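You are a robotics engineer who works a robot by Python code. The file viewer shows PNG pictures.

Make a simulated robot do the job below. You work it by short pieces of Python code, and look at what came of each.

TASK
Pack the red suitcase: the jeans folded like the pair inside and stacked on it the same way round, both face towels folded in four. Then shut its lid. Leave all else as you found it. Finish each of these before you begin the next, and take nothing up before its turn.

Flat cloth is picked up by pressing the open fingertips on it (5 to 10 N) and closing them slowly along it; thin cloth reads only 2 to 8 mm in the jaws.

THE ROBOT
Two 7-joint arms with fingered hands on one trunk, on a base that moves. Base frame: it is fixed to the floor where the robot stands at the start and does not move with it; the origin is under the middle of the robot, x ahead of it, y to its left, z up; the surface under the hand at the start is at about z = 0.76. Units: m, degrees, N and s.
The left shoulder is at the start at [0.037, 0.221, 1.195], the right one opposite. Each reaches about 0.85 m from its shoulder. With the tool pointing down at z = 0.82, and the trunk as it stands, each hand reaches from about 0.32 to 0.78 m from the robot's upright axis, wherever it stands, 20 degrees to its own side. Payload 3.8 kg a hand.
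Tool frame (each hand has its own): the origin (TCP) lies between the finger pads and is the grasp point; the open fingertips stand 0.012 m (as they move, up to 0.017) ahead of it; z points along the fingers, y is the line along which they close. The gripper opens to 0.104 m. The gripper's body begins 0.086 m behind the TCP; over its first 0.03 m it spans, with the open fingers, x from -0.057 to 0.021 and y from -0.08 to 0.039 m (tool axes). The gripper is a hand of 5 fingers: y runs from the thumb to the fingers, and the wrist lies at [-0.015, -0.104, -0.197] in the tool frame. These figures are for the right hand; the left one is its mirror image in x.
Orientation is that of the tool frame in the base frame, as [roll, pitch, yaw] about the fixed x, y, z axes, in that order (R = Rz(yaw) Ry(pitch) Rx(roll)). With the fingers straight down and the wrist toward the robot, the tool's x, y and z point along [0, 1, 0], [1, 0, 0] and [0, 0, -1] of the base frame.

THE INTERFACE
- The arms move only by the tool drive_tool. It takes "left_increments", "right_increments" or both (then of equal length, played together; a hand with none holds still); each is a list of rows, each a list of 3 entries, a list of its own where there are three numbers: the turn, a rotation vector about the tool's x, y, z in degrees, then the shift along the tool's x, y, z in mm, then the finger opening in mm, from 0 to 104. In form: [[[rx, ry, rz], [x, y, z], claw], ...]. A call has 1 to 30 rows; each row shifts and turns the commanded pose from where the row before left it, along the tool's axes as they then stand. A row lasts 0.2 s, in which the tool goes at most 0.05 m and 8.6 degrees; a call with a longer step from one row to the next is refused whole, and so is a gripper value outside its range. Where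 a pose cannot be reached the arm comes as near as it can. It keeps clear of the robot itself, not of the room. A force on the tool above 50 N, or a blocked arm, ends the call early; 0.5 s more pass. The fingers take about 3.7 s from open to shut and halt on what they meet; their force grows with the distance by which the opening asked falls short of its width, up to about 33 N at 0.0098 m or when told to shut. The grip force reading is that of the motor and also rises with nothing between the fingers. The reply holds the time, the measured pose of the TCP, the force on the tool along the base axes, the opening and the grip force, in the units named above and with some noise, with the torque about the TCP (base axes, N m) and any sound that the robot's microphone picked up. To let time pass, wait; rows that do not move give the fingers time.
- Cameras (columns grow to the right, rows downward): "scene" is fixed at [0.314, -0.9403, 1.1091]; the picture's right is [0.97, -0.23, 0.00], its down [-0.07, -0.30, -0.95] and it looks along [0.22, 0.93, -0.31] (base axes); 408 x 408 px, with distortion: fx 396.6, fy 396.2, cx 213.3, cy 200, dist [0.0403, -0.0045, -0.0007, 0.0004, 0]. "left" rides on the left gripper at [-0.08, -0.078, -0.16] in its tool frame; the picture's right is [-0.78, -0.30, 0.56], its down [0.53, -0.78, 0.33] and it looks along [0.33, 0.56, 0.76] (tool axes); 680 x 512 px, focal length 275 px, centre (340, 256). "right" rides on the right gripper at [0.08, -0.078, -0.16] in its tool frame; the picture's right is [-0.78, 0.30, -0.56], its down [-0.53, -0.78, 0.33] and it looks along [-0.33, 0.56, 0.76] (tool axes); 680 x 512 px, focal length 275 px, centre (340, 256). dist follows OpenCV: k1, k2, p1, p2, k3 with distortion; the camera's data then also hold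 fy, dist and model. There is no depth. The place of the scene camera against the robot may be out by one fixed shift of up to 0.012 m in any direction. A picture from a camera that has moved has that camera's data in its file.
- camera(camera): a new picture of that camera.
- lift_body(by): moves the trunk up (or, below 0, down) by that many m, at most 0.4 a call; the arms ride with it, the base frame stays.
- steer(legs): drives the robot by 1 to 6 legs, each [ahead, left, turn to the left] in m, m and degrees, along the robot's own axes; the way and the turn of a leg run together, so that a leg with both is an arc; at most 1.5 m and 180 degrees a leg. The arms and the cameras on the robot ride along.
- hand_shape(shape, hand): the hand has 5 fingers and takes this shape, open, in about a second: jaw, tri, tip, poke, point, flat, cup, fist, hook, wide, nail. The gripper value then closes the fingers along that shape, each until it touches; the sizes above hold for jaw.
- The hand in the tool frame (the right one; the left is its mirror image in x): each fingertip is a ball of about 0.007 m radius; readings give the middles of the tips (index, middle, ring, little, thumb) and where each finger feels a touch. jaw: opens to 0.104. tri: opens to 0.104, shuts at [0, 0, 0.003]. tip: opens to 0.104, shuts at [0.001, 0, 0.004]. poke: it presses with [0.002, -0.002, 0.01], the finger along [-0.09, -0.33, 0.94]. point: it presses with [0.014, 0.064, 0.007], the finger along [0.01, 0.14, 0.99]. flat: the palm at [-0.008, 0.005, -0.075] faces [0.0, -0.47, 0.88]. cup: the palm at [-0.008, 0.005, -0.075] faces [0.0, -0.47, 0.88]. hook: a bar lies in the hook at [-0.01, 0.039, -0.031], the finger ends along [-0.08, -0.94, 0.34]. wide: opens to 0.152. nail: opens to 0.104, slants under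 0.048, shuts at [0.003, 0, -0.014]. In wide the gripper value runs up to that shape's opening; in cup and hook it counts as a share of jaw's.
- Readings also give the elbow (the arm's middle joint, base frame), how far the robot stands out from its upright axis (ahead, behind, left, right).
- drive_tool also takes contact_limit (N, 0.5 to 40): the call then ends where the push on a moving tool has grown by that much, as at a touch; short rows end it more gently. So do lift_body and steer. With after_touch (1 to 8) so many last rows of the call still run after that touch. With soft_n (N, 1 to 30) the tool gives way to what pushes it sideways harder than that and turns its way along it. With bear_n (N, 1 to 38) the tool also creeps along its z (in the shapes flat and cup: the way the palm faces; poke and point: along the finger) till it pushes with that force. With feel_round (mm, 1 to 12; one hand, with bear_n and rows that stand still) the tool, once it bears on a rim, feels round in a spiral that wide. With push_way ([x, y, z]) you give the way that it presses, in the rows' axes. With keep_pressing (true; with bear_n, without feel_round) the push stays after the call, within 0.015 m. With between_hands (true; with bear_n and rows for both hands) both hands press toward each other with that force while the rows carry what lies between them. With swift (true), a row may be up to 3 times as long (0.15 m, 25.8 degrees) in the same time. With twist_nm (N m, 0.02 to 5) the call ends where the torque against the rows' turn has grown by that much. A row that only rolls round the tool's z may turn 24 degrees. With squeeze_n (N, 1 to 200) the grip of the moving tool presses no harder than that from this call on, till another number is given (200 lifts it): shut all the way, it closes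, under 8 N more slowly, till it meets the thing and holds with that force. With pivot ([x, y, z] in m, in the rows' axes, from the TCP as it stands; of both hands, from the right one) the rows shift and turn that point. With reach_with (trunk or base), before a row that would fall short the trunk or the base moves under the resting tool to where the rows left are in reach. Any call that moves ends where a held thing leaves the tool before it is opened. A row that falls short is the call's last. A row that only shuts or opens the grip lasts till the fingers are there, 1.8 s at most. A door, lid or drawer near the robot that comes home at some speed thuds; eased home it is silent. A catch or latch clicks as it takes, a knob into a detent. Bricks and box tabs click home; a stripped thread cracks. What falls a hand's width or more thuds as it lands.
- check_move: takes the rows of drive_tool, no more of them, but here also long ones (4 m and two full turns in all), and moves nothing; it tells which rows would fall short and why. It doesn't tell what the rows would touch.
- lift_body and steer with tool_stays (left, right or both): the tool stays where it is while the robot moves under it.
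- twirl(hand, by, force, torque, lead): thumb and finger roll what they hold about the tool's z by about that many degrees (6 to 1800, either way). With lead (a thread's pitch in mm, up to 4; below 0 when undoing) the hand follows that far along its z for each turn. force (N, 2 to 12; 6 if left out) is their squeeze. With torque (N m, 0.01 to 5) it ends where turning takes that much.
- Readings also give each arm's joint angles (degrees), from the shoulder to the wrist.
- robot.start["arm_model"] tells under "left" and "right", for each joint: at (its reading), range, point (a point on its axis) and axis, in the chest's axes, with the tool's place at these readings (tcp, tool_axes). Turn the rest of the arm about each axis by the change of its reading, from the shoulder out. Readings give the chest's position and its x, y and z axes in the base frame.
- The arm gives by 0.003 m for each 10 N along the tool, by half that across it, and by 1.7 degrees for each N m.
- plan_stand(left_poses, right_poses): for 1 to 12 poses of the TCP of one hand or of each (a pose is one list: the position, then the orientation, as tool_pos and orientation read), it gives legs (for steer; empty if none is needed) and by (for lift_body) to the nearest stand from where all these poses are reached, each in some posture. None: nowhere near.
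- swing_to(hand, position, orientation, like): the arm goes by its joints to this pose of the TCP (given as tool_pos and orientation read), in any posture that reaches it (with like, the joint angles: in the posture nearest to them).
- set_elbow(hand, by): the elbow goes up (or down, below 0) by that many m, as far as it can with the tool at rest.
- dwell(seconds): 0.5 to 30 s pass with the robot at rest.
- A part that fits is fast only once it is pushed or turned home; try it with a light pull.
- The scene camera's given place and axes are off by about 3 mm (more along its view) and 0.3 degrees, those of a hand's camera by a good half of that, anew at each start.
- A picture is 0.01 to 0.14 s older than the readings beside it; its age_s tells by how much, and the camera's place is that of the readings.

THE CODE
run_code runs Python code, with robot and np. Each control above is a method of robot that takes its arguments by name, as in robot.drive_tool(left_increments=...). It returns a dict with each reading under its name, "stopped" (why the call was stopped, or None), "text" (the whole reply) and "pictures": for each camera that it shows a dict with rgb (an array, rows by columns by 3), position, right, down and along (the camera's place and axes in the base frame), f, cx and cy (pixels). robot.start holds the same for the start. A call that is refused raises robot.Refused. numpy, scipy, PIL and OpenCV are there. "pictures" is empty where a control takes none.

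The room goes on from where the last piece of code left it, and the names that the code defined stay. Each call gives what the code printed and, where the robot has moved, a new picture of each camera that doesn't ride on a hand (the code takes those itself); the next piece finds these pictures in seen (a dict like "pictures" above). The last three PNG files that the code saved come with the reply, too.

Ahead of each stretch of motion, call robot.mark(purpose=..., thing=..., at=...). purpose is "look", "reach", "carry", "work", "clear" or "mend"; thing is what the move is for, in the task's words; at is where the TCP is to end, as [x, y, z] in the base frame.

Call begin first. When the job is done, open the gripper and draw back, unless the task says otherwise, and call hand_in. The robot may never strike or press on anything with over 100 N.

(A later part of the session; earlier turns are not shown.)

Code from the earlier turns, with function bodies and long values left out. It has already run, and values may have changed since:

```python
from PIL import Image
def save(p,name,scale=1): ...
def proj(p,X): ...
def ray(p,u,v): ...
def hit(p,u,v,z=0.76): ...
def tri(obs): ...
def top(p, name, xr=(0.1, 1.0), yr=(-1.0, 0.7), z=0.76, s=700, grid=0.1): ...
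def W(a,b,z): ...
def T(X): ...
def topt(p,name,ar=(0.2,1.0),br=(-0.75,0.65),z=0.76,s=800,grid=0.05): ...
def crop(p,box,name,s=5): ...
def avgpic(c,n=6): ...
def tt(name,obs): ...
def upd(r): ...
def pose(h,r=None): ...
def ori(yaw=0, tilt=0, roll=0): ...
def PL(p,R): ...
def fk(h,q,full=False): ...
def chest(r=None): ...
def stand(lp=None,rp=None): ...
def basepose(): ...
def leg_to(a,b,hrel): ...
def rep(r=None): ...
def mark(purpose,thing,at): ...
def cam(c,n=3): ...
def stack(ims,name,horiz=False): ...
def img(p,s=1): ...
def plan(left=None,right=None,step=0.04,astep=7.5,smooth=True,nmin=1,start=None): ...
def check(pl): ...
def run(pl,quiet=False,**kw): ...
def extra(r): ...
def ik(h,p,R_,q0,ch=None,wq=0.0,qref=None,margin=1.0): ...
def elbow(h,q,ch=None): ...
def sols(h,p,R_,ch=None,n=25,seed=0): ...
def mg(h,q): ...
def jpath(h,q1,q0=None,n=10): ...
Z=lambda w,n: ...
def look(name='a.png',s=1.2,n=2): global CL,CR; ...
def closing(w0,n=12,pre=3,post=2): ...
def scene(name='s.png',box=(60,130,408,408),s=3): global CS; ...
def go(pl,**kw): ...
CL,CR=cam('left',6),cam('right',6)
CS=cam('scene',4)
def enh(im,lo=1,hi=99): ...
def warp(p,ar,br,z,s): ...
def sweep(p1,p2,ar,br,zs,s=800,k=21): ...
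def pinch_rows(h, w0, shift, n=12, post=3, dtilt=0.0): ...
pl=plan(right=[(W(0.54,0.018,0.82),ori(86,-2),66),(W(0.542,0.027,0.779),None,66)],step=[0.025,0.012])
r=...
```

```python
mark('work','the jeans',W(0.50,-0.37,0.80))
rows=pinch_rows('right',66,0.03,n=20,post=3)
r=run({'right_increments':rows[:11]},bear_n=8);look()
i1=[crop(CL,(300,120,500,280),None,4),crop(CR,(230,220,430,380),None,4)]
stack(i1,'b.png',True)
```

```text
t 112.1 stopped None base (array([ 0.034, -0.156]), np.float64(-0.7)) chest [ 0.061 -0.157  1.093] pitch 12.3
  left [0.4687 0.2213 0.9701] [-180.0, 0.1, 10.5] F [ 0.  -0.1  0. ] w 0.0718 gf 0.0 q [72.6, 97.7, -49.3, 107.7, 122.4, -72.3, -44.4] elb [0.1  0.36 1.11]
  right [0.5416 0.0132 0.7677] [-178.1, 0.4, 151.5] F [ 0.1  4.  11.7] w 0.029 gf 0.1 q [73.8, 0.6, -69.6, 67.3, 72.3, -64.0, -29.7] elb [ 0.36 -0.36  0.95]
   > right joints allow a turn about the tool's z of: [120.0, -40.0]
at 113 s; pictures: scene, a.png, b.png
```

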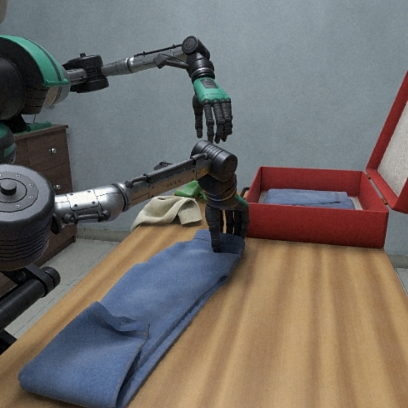

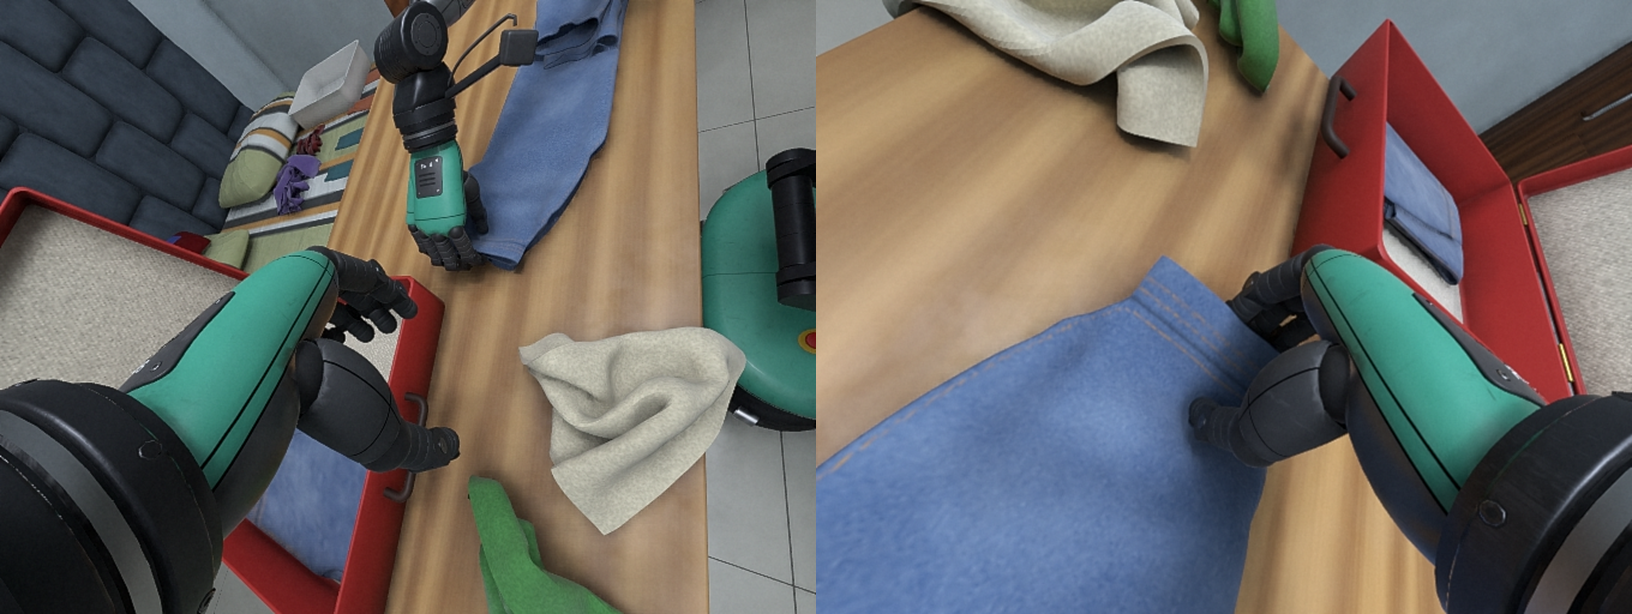

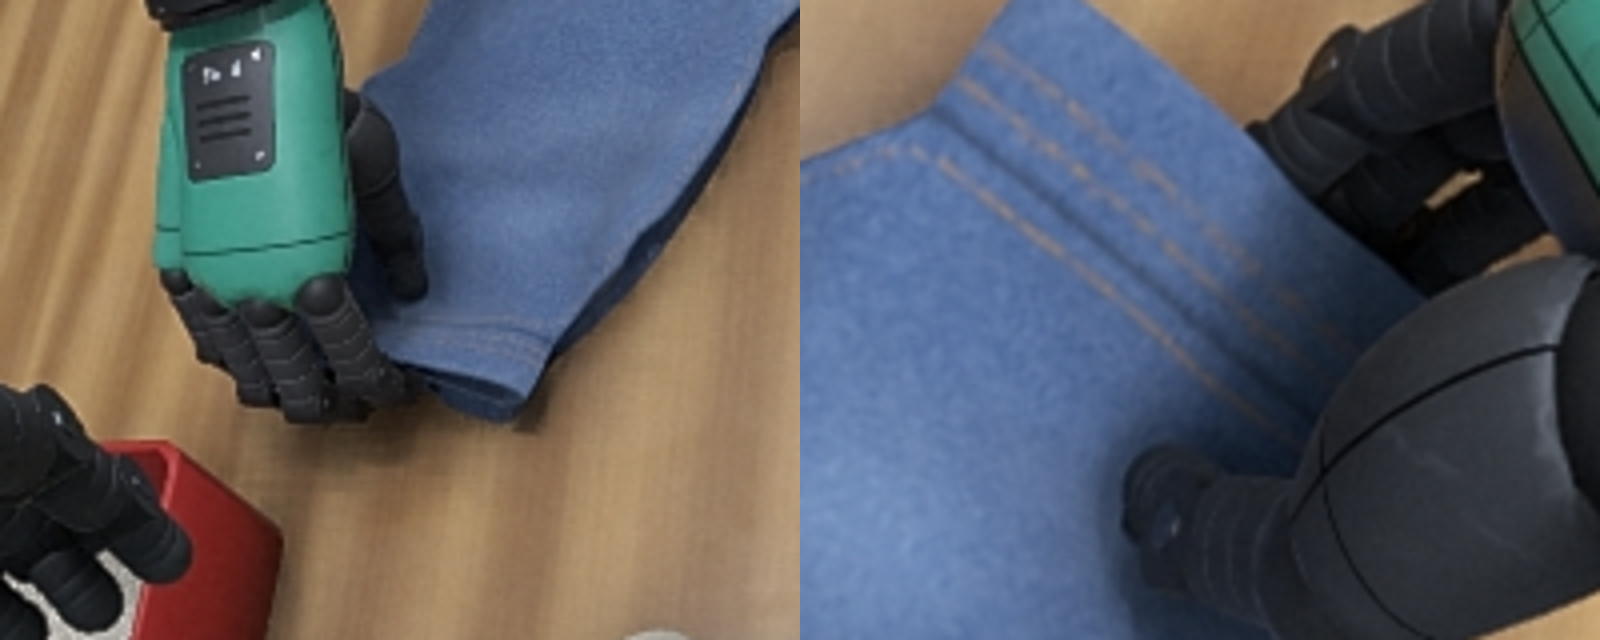

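```python
r=run({'right_increments':rows[11:]},bear_n=8);look()
i1=[crop(CL,(300,120,500,280),None,4),crop(CR,(230,220,430,380),None,4)]
p,_=pose('right');t=T(p)
pl=plan(right=[(W(t[0],t[1]-0.004,0.795),ori(86,0),0),(W(t[0]-0.002,t[1]-0.03,0.84),ori(86,4),0)],step=[0.012,0.016])
r=go(pl);look();scene()
i2=[crop(CL,(300,80,500,240),None,4),crop(CR,(230,220,430,380),None,4)]
stack(i1,'t1.png',True);stack(i2,'t2.png',True);stack([Image.open('t1.png'),Image.open('t2.png')],'b.png')
import os;os.remove('t1.png');os.remove('t2.png')
```

```text
t 116.9 stopped None base (array([ 0.034, -0.156]), np.float64(-0.7)) chest [ 0.062 -0.157  1.093] pitch 12.3
  left [0.4689 0.2209 0.9702] [-180.0, 0.1, 10.5] F [-0.1 -0.  -0.2] w 0.0718 gf 0.0 q [72.6, 97.7, -49.3, 107.7, 122.4, -72.3, -44.4] elb [0.1  0.36 1.11]
  right [ 0.5404 -0.0014  0.7682] [-178.3, 0.3, 151.5] F [-0.8  2.4  9.5] w 0.0039 gf 33.1 q [73.0, 3.4, -69.1, 70.7, 72.5, -64.6, -29.5] elb [ 0.36 -0.37  0.95]
   > left_mean force: [-0.2, -0.1, -0.3]
   > right_mean force: [0.46, 2.46, 9.01]
   > right joints allow a turn about the tool's z of: [130.0, -40.0]
t 120.1 stopped None base (array([ 0.034, -0.156]), np.float64(-0.7)) chest [ 0.062 -0.157  1.093] pitch 12.4
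  left [0.4695 0.2206 0.9701] [-180.0, 0.1, 10.5] F [ 0.1 -0.2 -0.1] w 0.0718 gf 0.0 q [72.6, 97.7, -49.2, 107.7, 122.5, -72.3, -44.4] elb [0.1  0.36 1.11]
  right [ 0.539  -0.0329  0.8355] [176.6, -0.3, 151.4] F [-0.2  0.5 -0.4] w 0.0001 gf 33.3 q [73.8, 11.6, -62.6, 82.6, 76.7, -68.6, -27.5] elb [ 0.36 -0.41  0.96]
   > right joints allow a turn about the tool's z of: [160.0, -70.0]
at 120 s; pictures: scene, a.png, s.png, b.png
```

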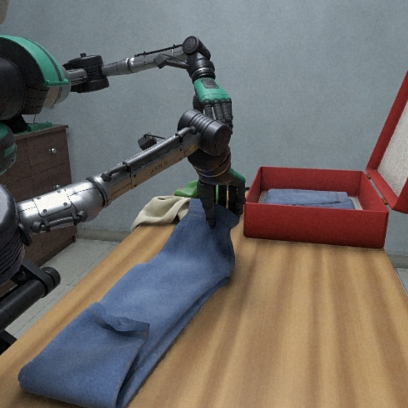

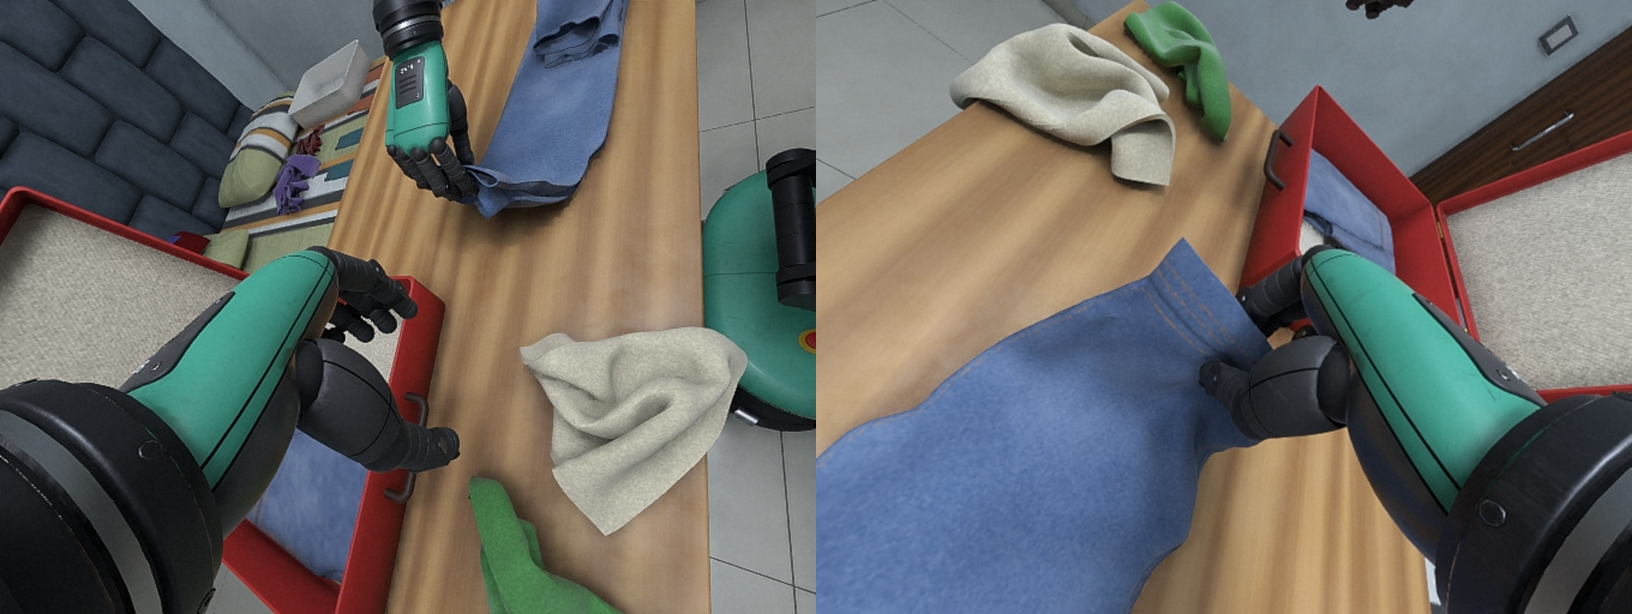

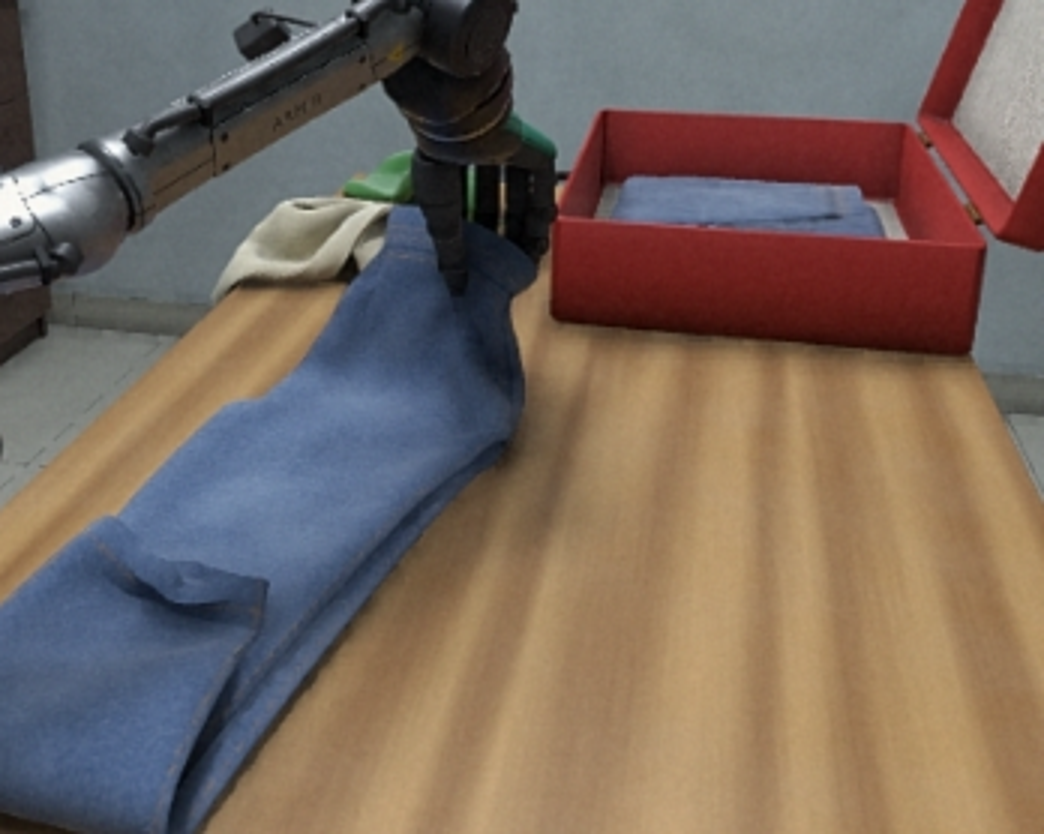

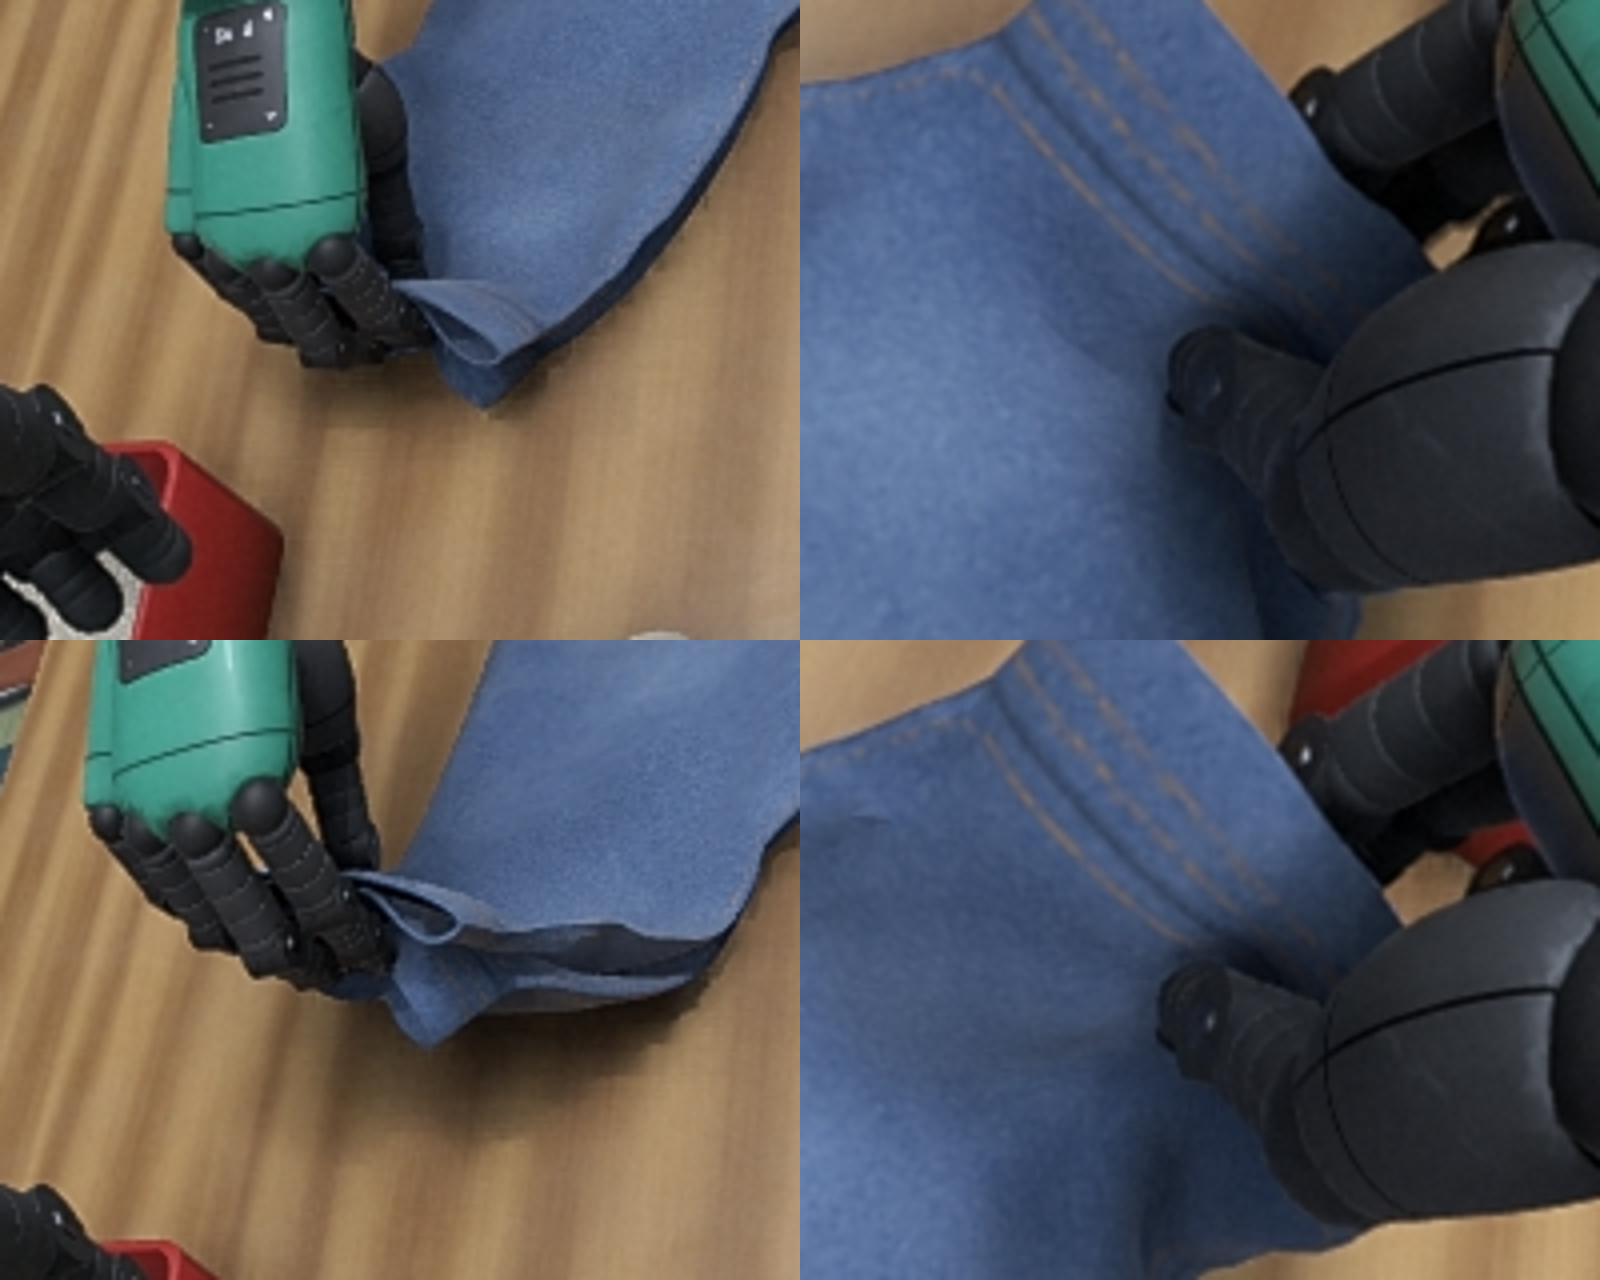

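```python
print(T(hit(CS,20,378,0.77)),T(hit(CS,60,402,0.77)))
pl=plan(right=[(W(0.533,-0.085,0.89),ori(85,10),0),(W(0.523,-0.17,0.92),ori(85,20),0),(W(0.512,-0.27,0.895),ori(84,32),0),(W(0.506,-0.33,0.845),ori(84,40),0)],step=0.022)
r=go(pl);look();scene(box=(0,150,300,408),s=3)
```

```text
[ 0.3829068  -0.39610207  0.77      ] [ 0.44767908 -0.41966081  0.77      ]
t 124.2 stopped None base (array([ 0.034, -0.156]), np.float64(-0.7)) chest [ 0.063 -0.157  1.093] pitch 12.4
  left [0.4696 0.2204 0.97  ] [-180.0, 0.1, 10.5] F [ 0.  -0.1 -0.4] w 0.0718 gf 0.1 q [72.6, 97.7, -49.3, 107.7, 122.5, -72.3, -44.4] elb [0.1  0.36 1.11]
  right [ 0.5058 -0.3308  0.8425] [139.7, 0.4, 149.5] F [-0.4  1.4 -0.2] w 0.0 gf 32.5 q [28.4, 52.3, -18.3, 96.5, 128.7, -69.9, -80.0] elb [ 0.18 -0.6   0.91]
   > right joints allow a turn about the tool's z of: [60.0, -120.0]
at 124 s; pictures: scene, a.png, s.png
```

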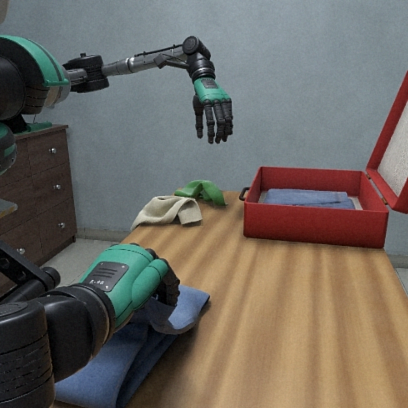

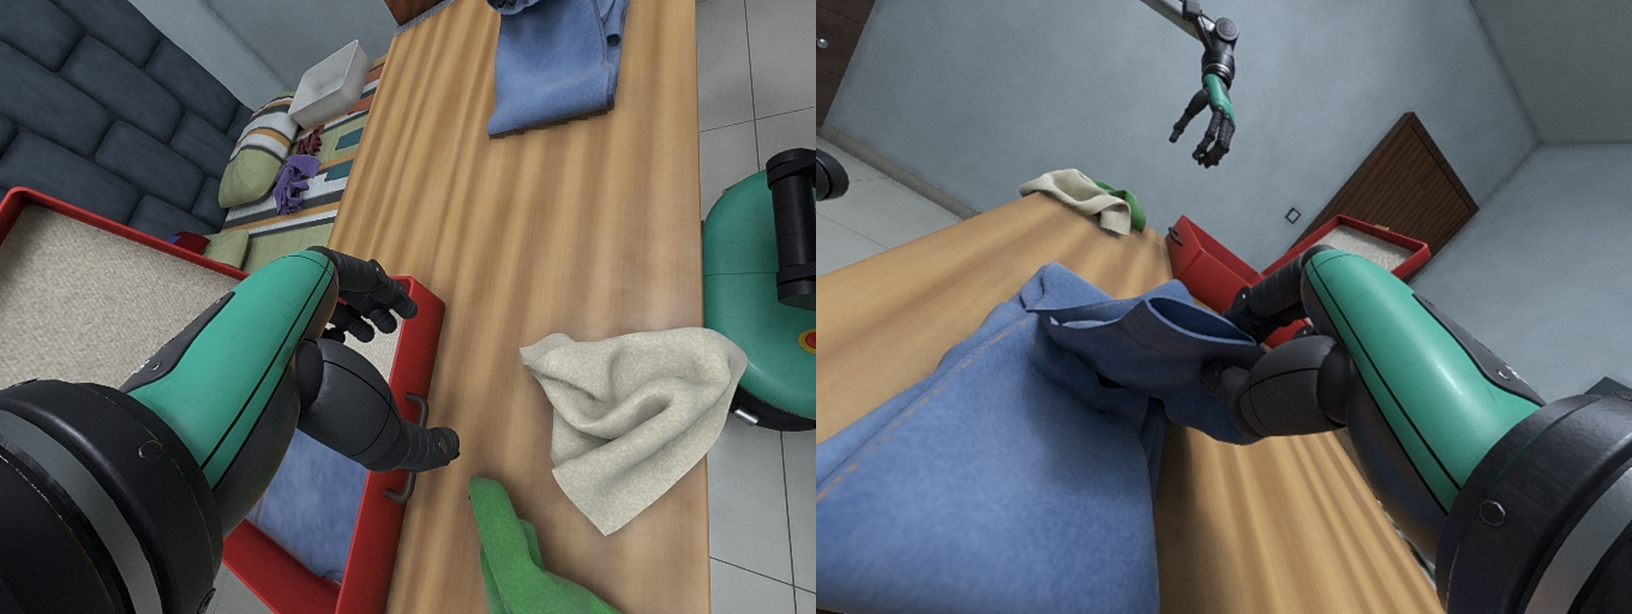

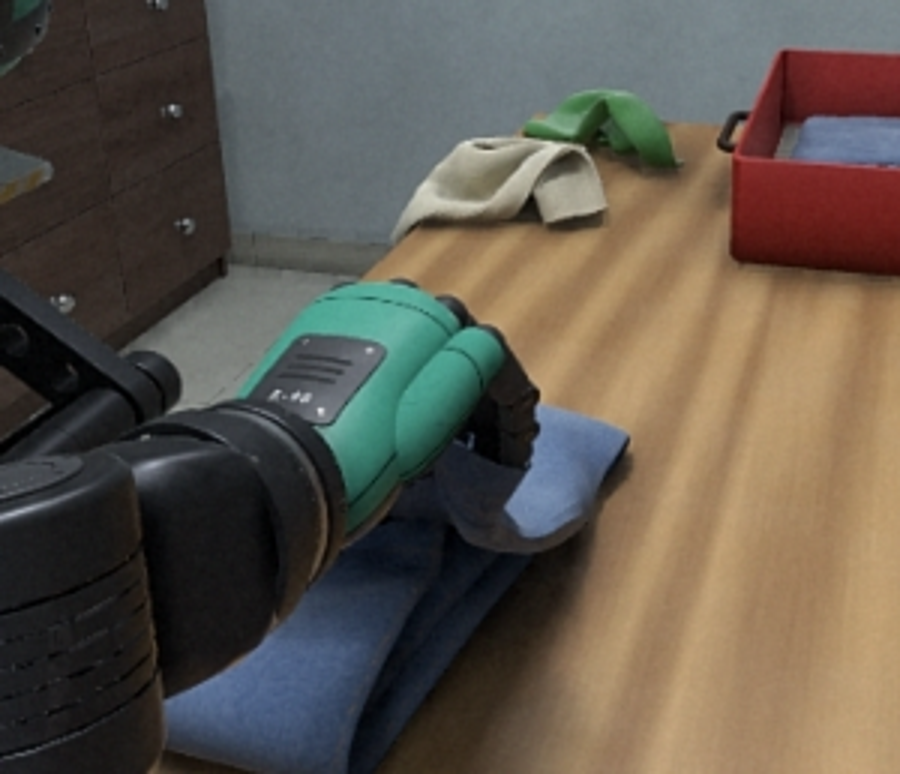

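```python
stack([enh(topt(c,None,ar=(0.33,0.65),br=(-0.48,-0.05),z=z,s=2000)) for c,z in ((CL,0.772),(CS,0.77))],'b.png',True)
crop(CL,(390,0,550,130),'c.png',6)
```

```text
at 124 s; pictures: b.png, c.png
```

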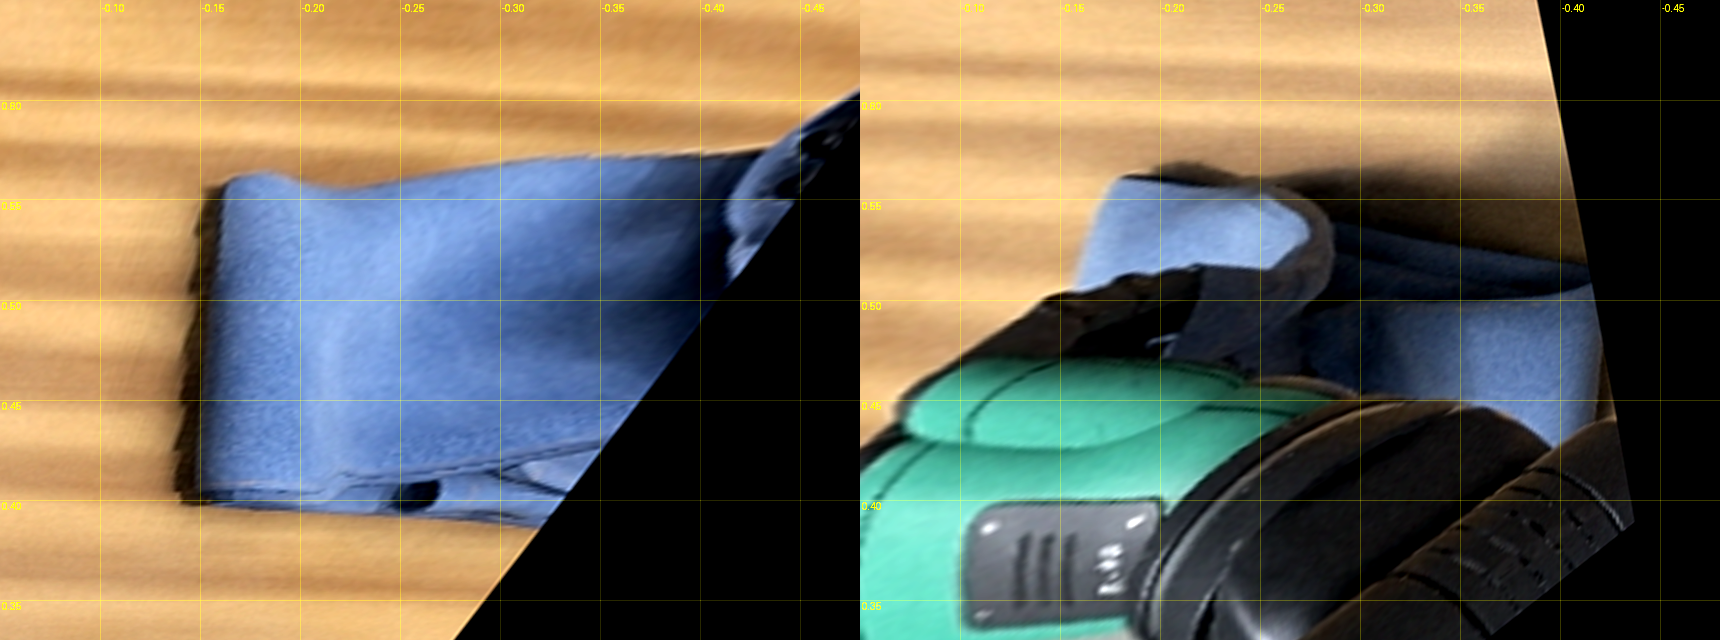

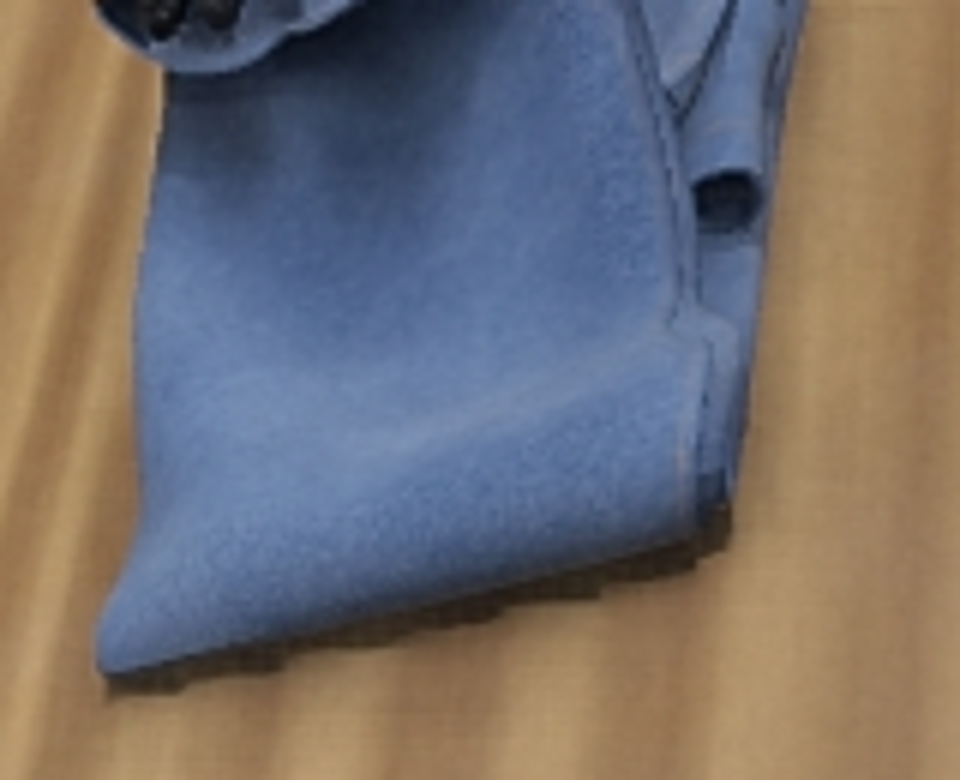

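```python
pl=plan(right=[(W(0.504,-0.352,0.825),ori(84,42),0),(W(0.503,-0.364,0.807),ori(84,42),0)],step=0.012)
r=go(pl);look();scene(box=(0,200,300,408),s=3)
stack([enh(topt(c,None,ar=(0.33,0.65),br=(-0.48,-0.05),z=z,s=2000)) for c,z in ((CL,0.772),(CS,0.77))],'b.png',True)
```

```text
t 125.8 stopped None base (array([ 0.034, -0.156]), np.float64(-0.7)) chest [ 0.062 -0.157  1.093] pitch 12.4
  left [0.4696 0.2205 0.97  ] [-180.0, 0.1, 10.5] F [-0.2 -0.1 -0.1] w 0.0718 gf 0.2 q [72.6, 97.7, -49.3, 107.7, 122.5, -72.3, -44.4] elb [0.1  0.36 1.11]
  right [ 0.503  -0.3632  0.8073] [138.1, -0.2, 149.5] F [-0.6  1.9  0.1] w 0.0 gf 33.0 q [25.6, 50.8, -16.4, 88.7, 130.7, -75.5, -87.4] elb [ 0.17 -0.6   0.9 ]
   > right joints allow a turn about the tool's z of: [70.0, -110.0]
at 126 s; pictures: scene, a.png, s.png, b.png
```

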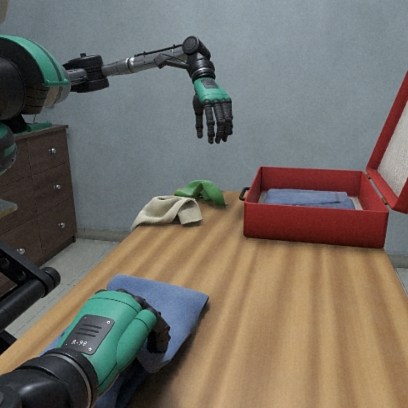

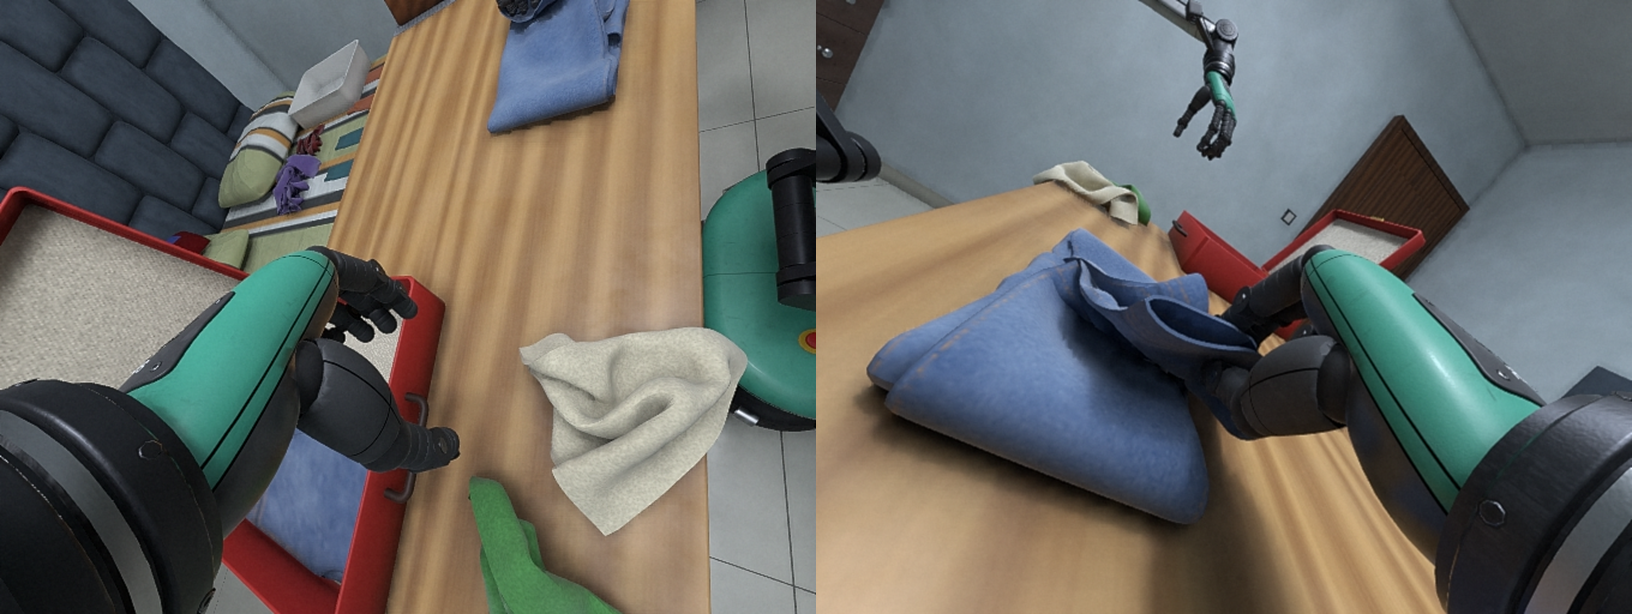

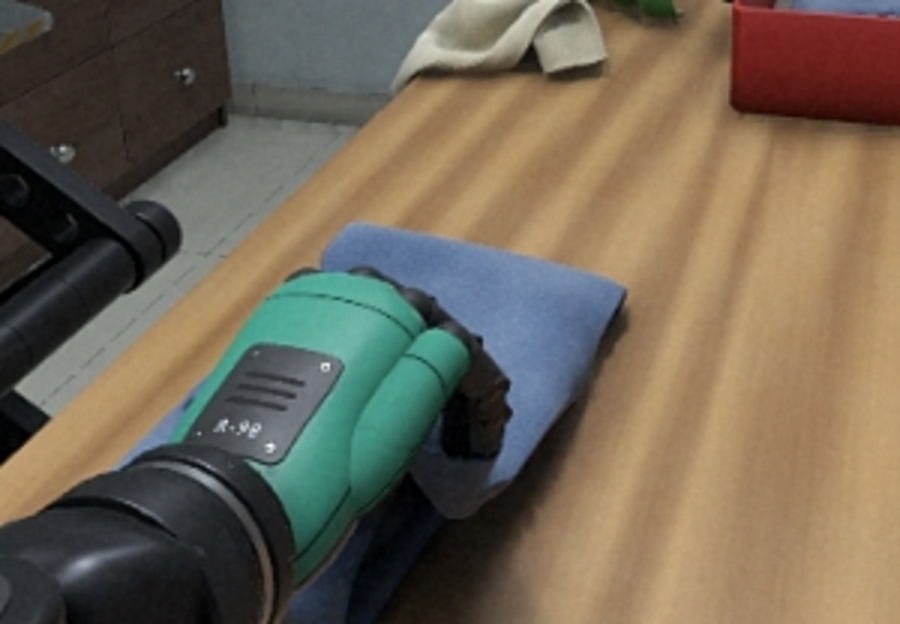

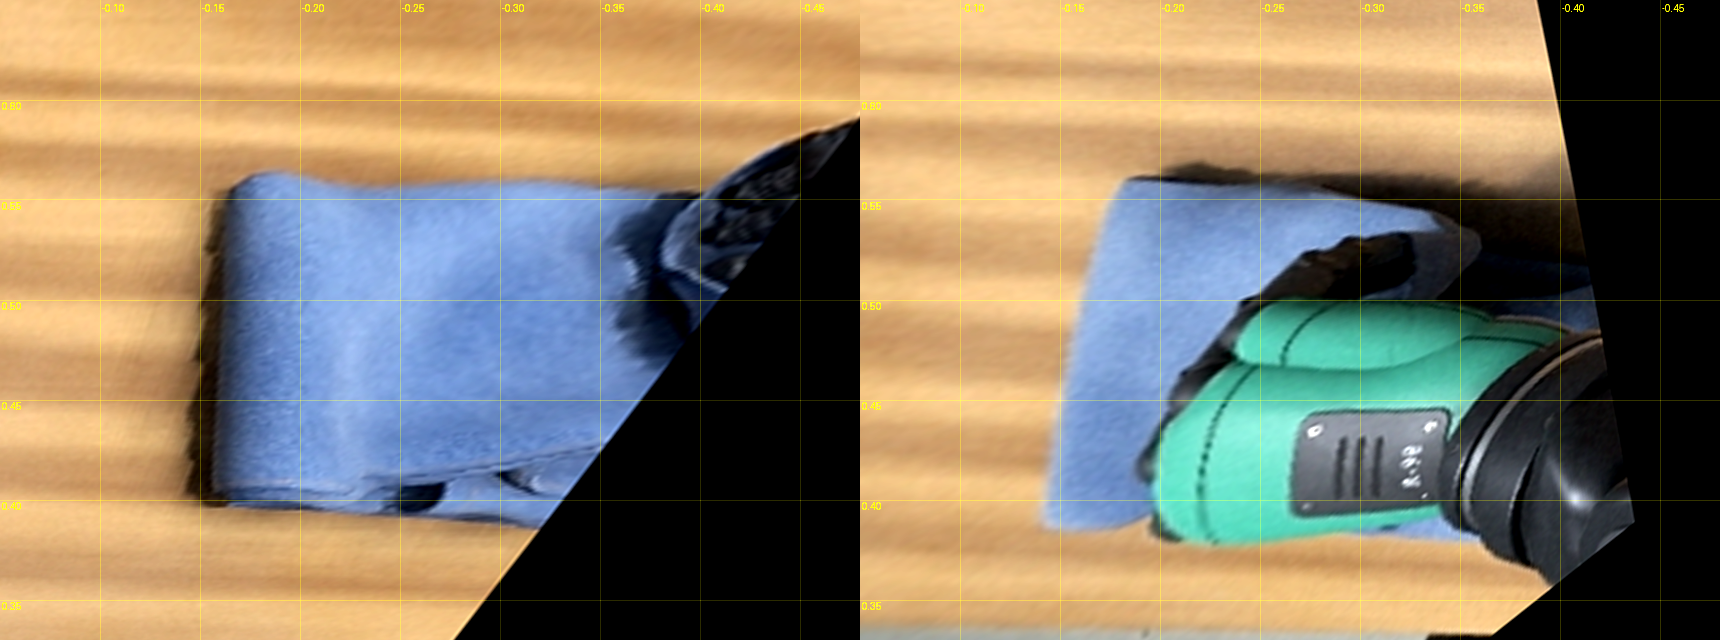

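```python
mark('clear','the jeans',W(0.47,-0.52,0.87))
pl=plan(right=[(W(0.502,-0.374,0.806),ori(84,42),0),(W(0.502,-0.378,0.807),None,26),(W(0.499,-0.41,0.805),ori(84,30),28),(W(0.495,-0.45,0.802),ori(84,18),30)],step=[0.012,0.0008,0.011,0.012])
r=go(pl);look();scene(box=(0,200,300,408),s=3)
```

```text
t 129.6 stopped None base (array([ 0.034, -0.156]), np.float64(-0.7)) chest [ 0.062 -0.157  1.093] pitch 12.4
  left [0.4696 0.2205 0.97  ] [-180.0, 0.1, 10.5] F [-0.2 -0.2 -0.2] w 0.0718 gf 0.0 q [72.6, 97.7, -49.3, 107.7, 122.4, -72.3, -44.4] elb [0.1  0.36 1.11]
  right [ 0.4955 -0.4508  0.8022] [162.1, -0.2, 149.5] F [-0.5  0.8  0.1] w 0.0291 gf 0.1 q [30.3, 64.2, -19.2, 91.6, 119.3, -78.3, -80.1] elb [ 0.17 -0.64  0.96]
   > right joints allow a turn about the tool's z of: [90.0, -110.0]
at 130 s; pictures: scene, a.png, s.png
```

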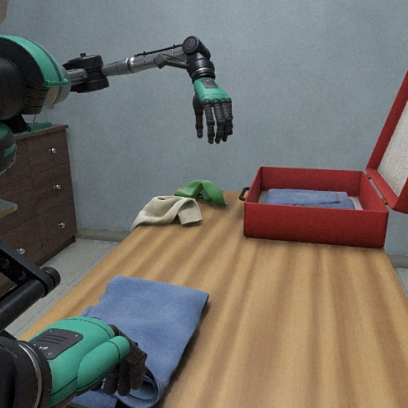

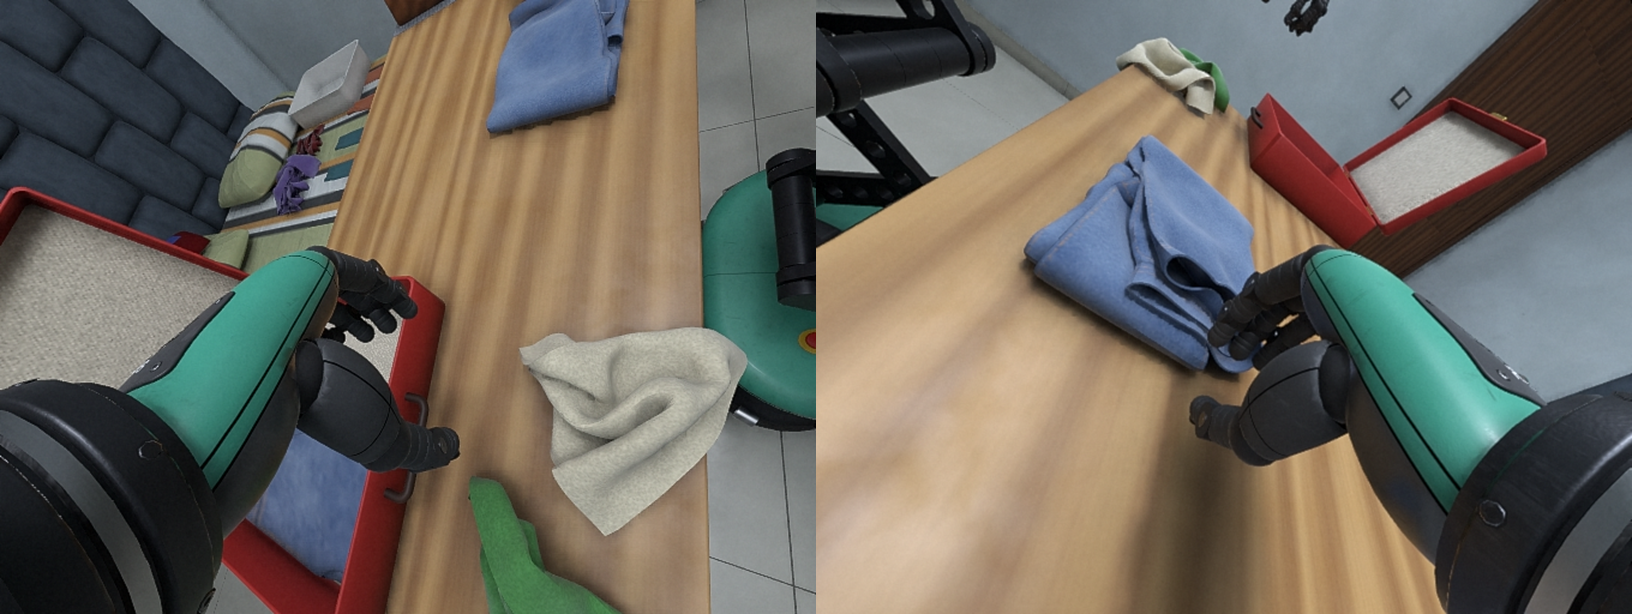

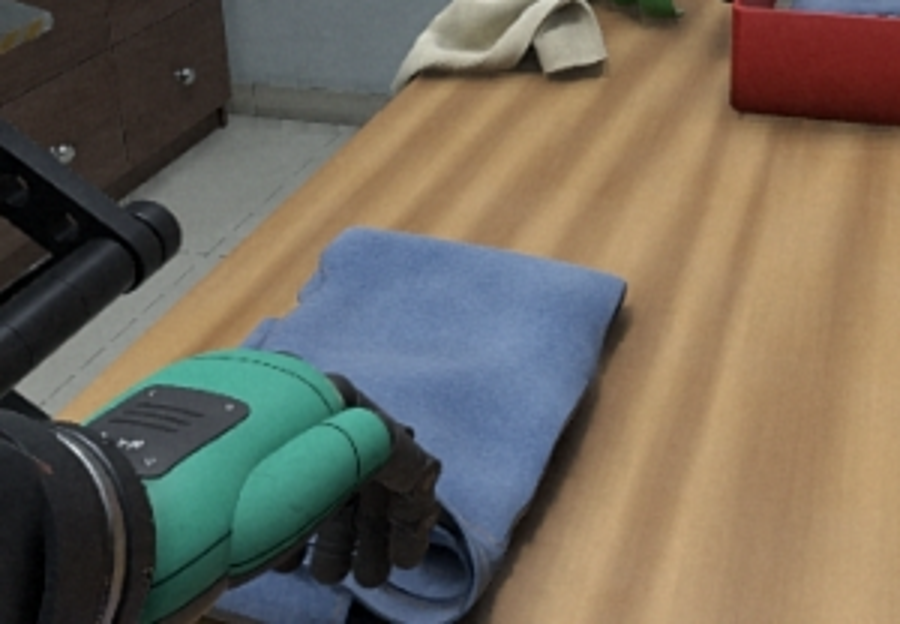

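```python
CR=cam('right',4);CL=cam('left',4);CS=cam('scene',4);rep()
enh(crop(CR,(160,100,400,330),None,5)).save('a.png')
stack([enh(topt(c,None,ar=(0.33,0.65),br=(-0.48,-0.1),z=z,s=2000)) for c,z in ((CR,0.78),(CS,0.78))],'b.png',True)
```

```text
t 129.6 stopped None base (array([ 0.034, -0.156]), np.float64(-0.7)) chest [ 0.062 -0.157  1.093] pitch 12.4
  left [0.4696 0.2205 0.97  ] [-180.0, 0.1, 10.5] F [-0.2 -0.2 -0.2] w 0.0718 gf 0.0 q [72.6, 97.7, -49.3, 107.7, 122.4, -72.3, -44.4] elb [0.1  0.36 1.11]
  right [ 0.4955 -0.4508  0.8022] [162.1, -0.2, 149.5] F [-0.5  0.8  0.1] w 0.0291 gf 0.1 q [30.3, 64.2, -19.2, 91.6, 119.3, -78.3, -80.1] elb [ 0.17 -0.64  0.96]
at 130 s; pictures: a.png, b.png
```

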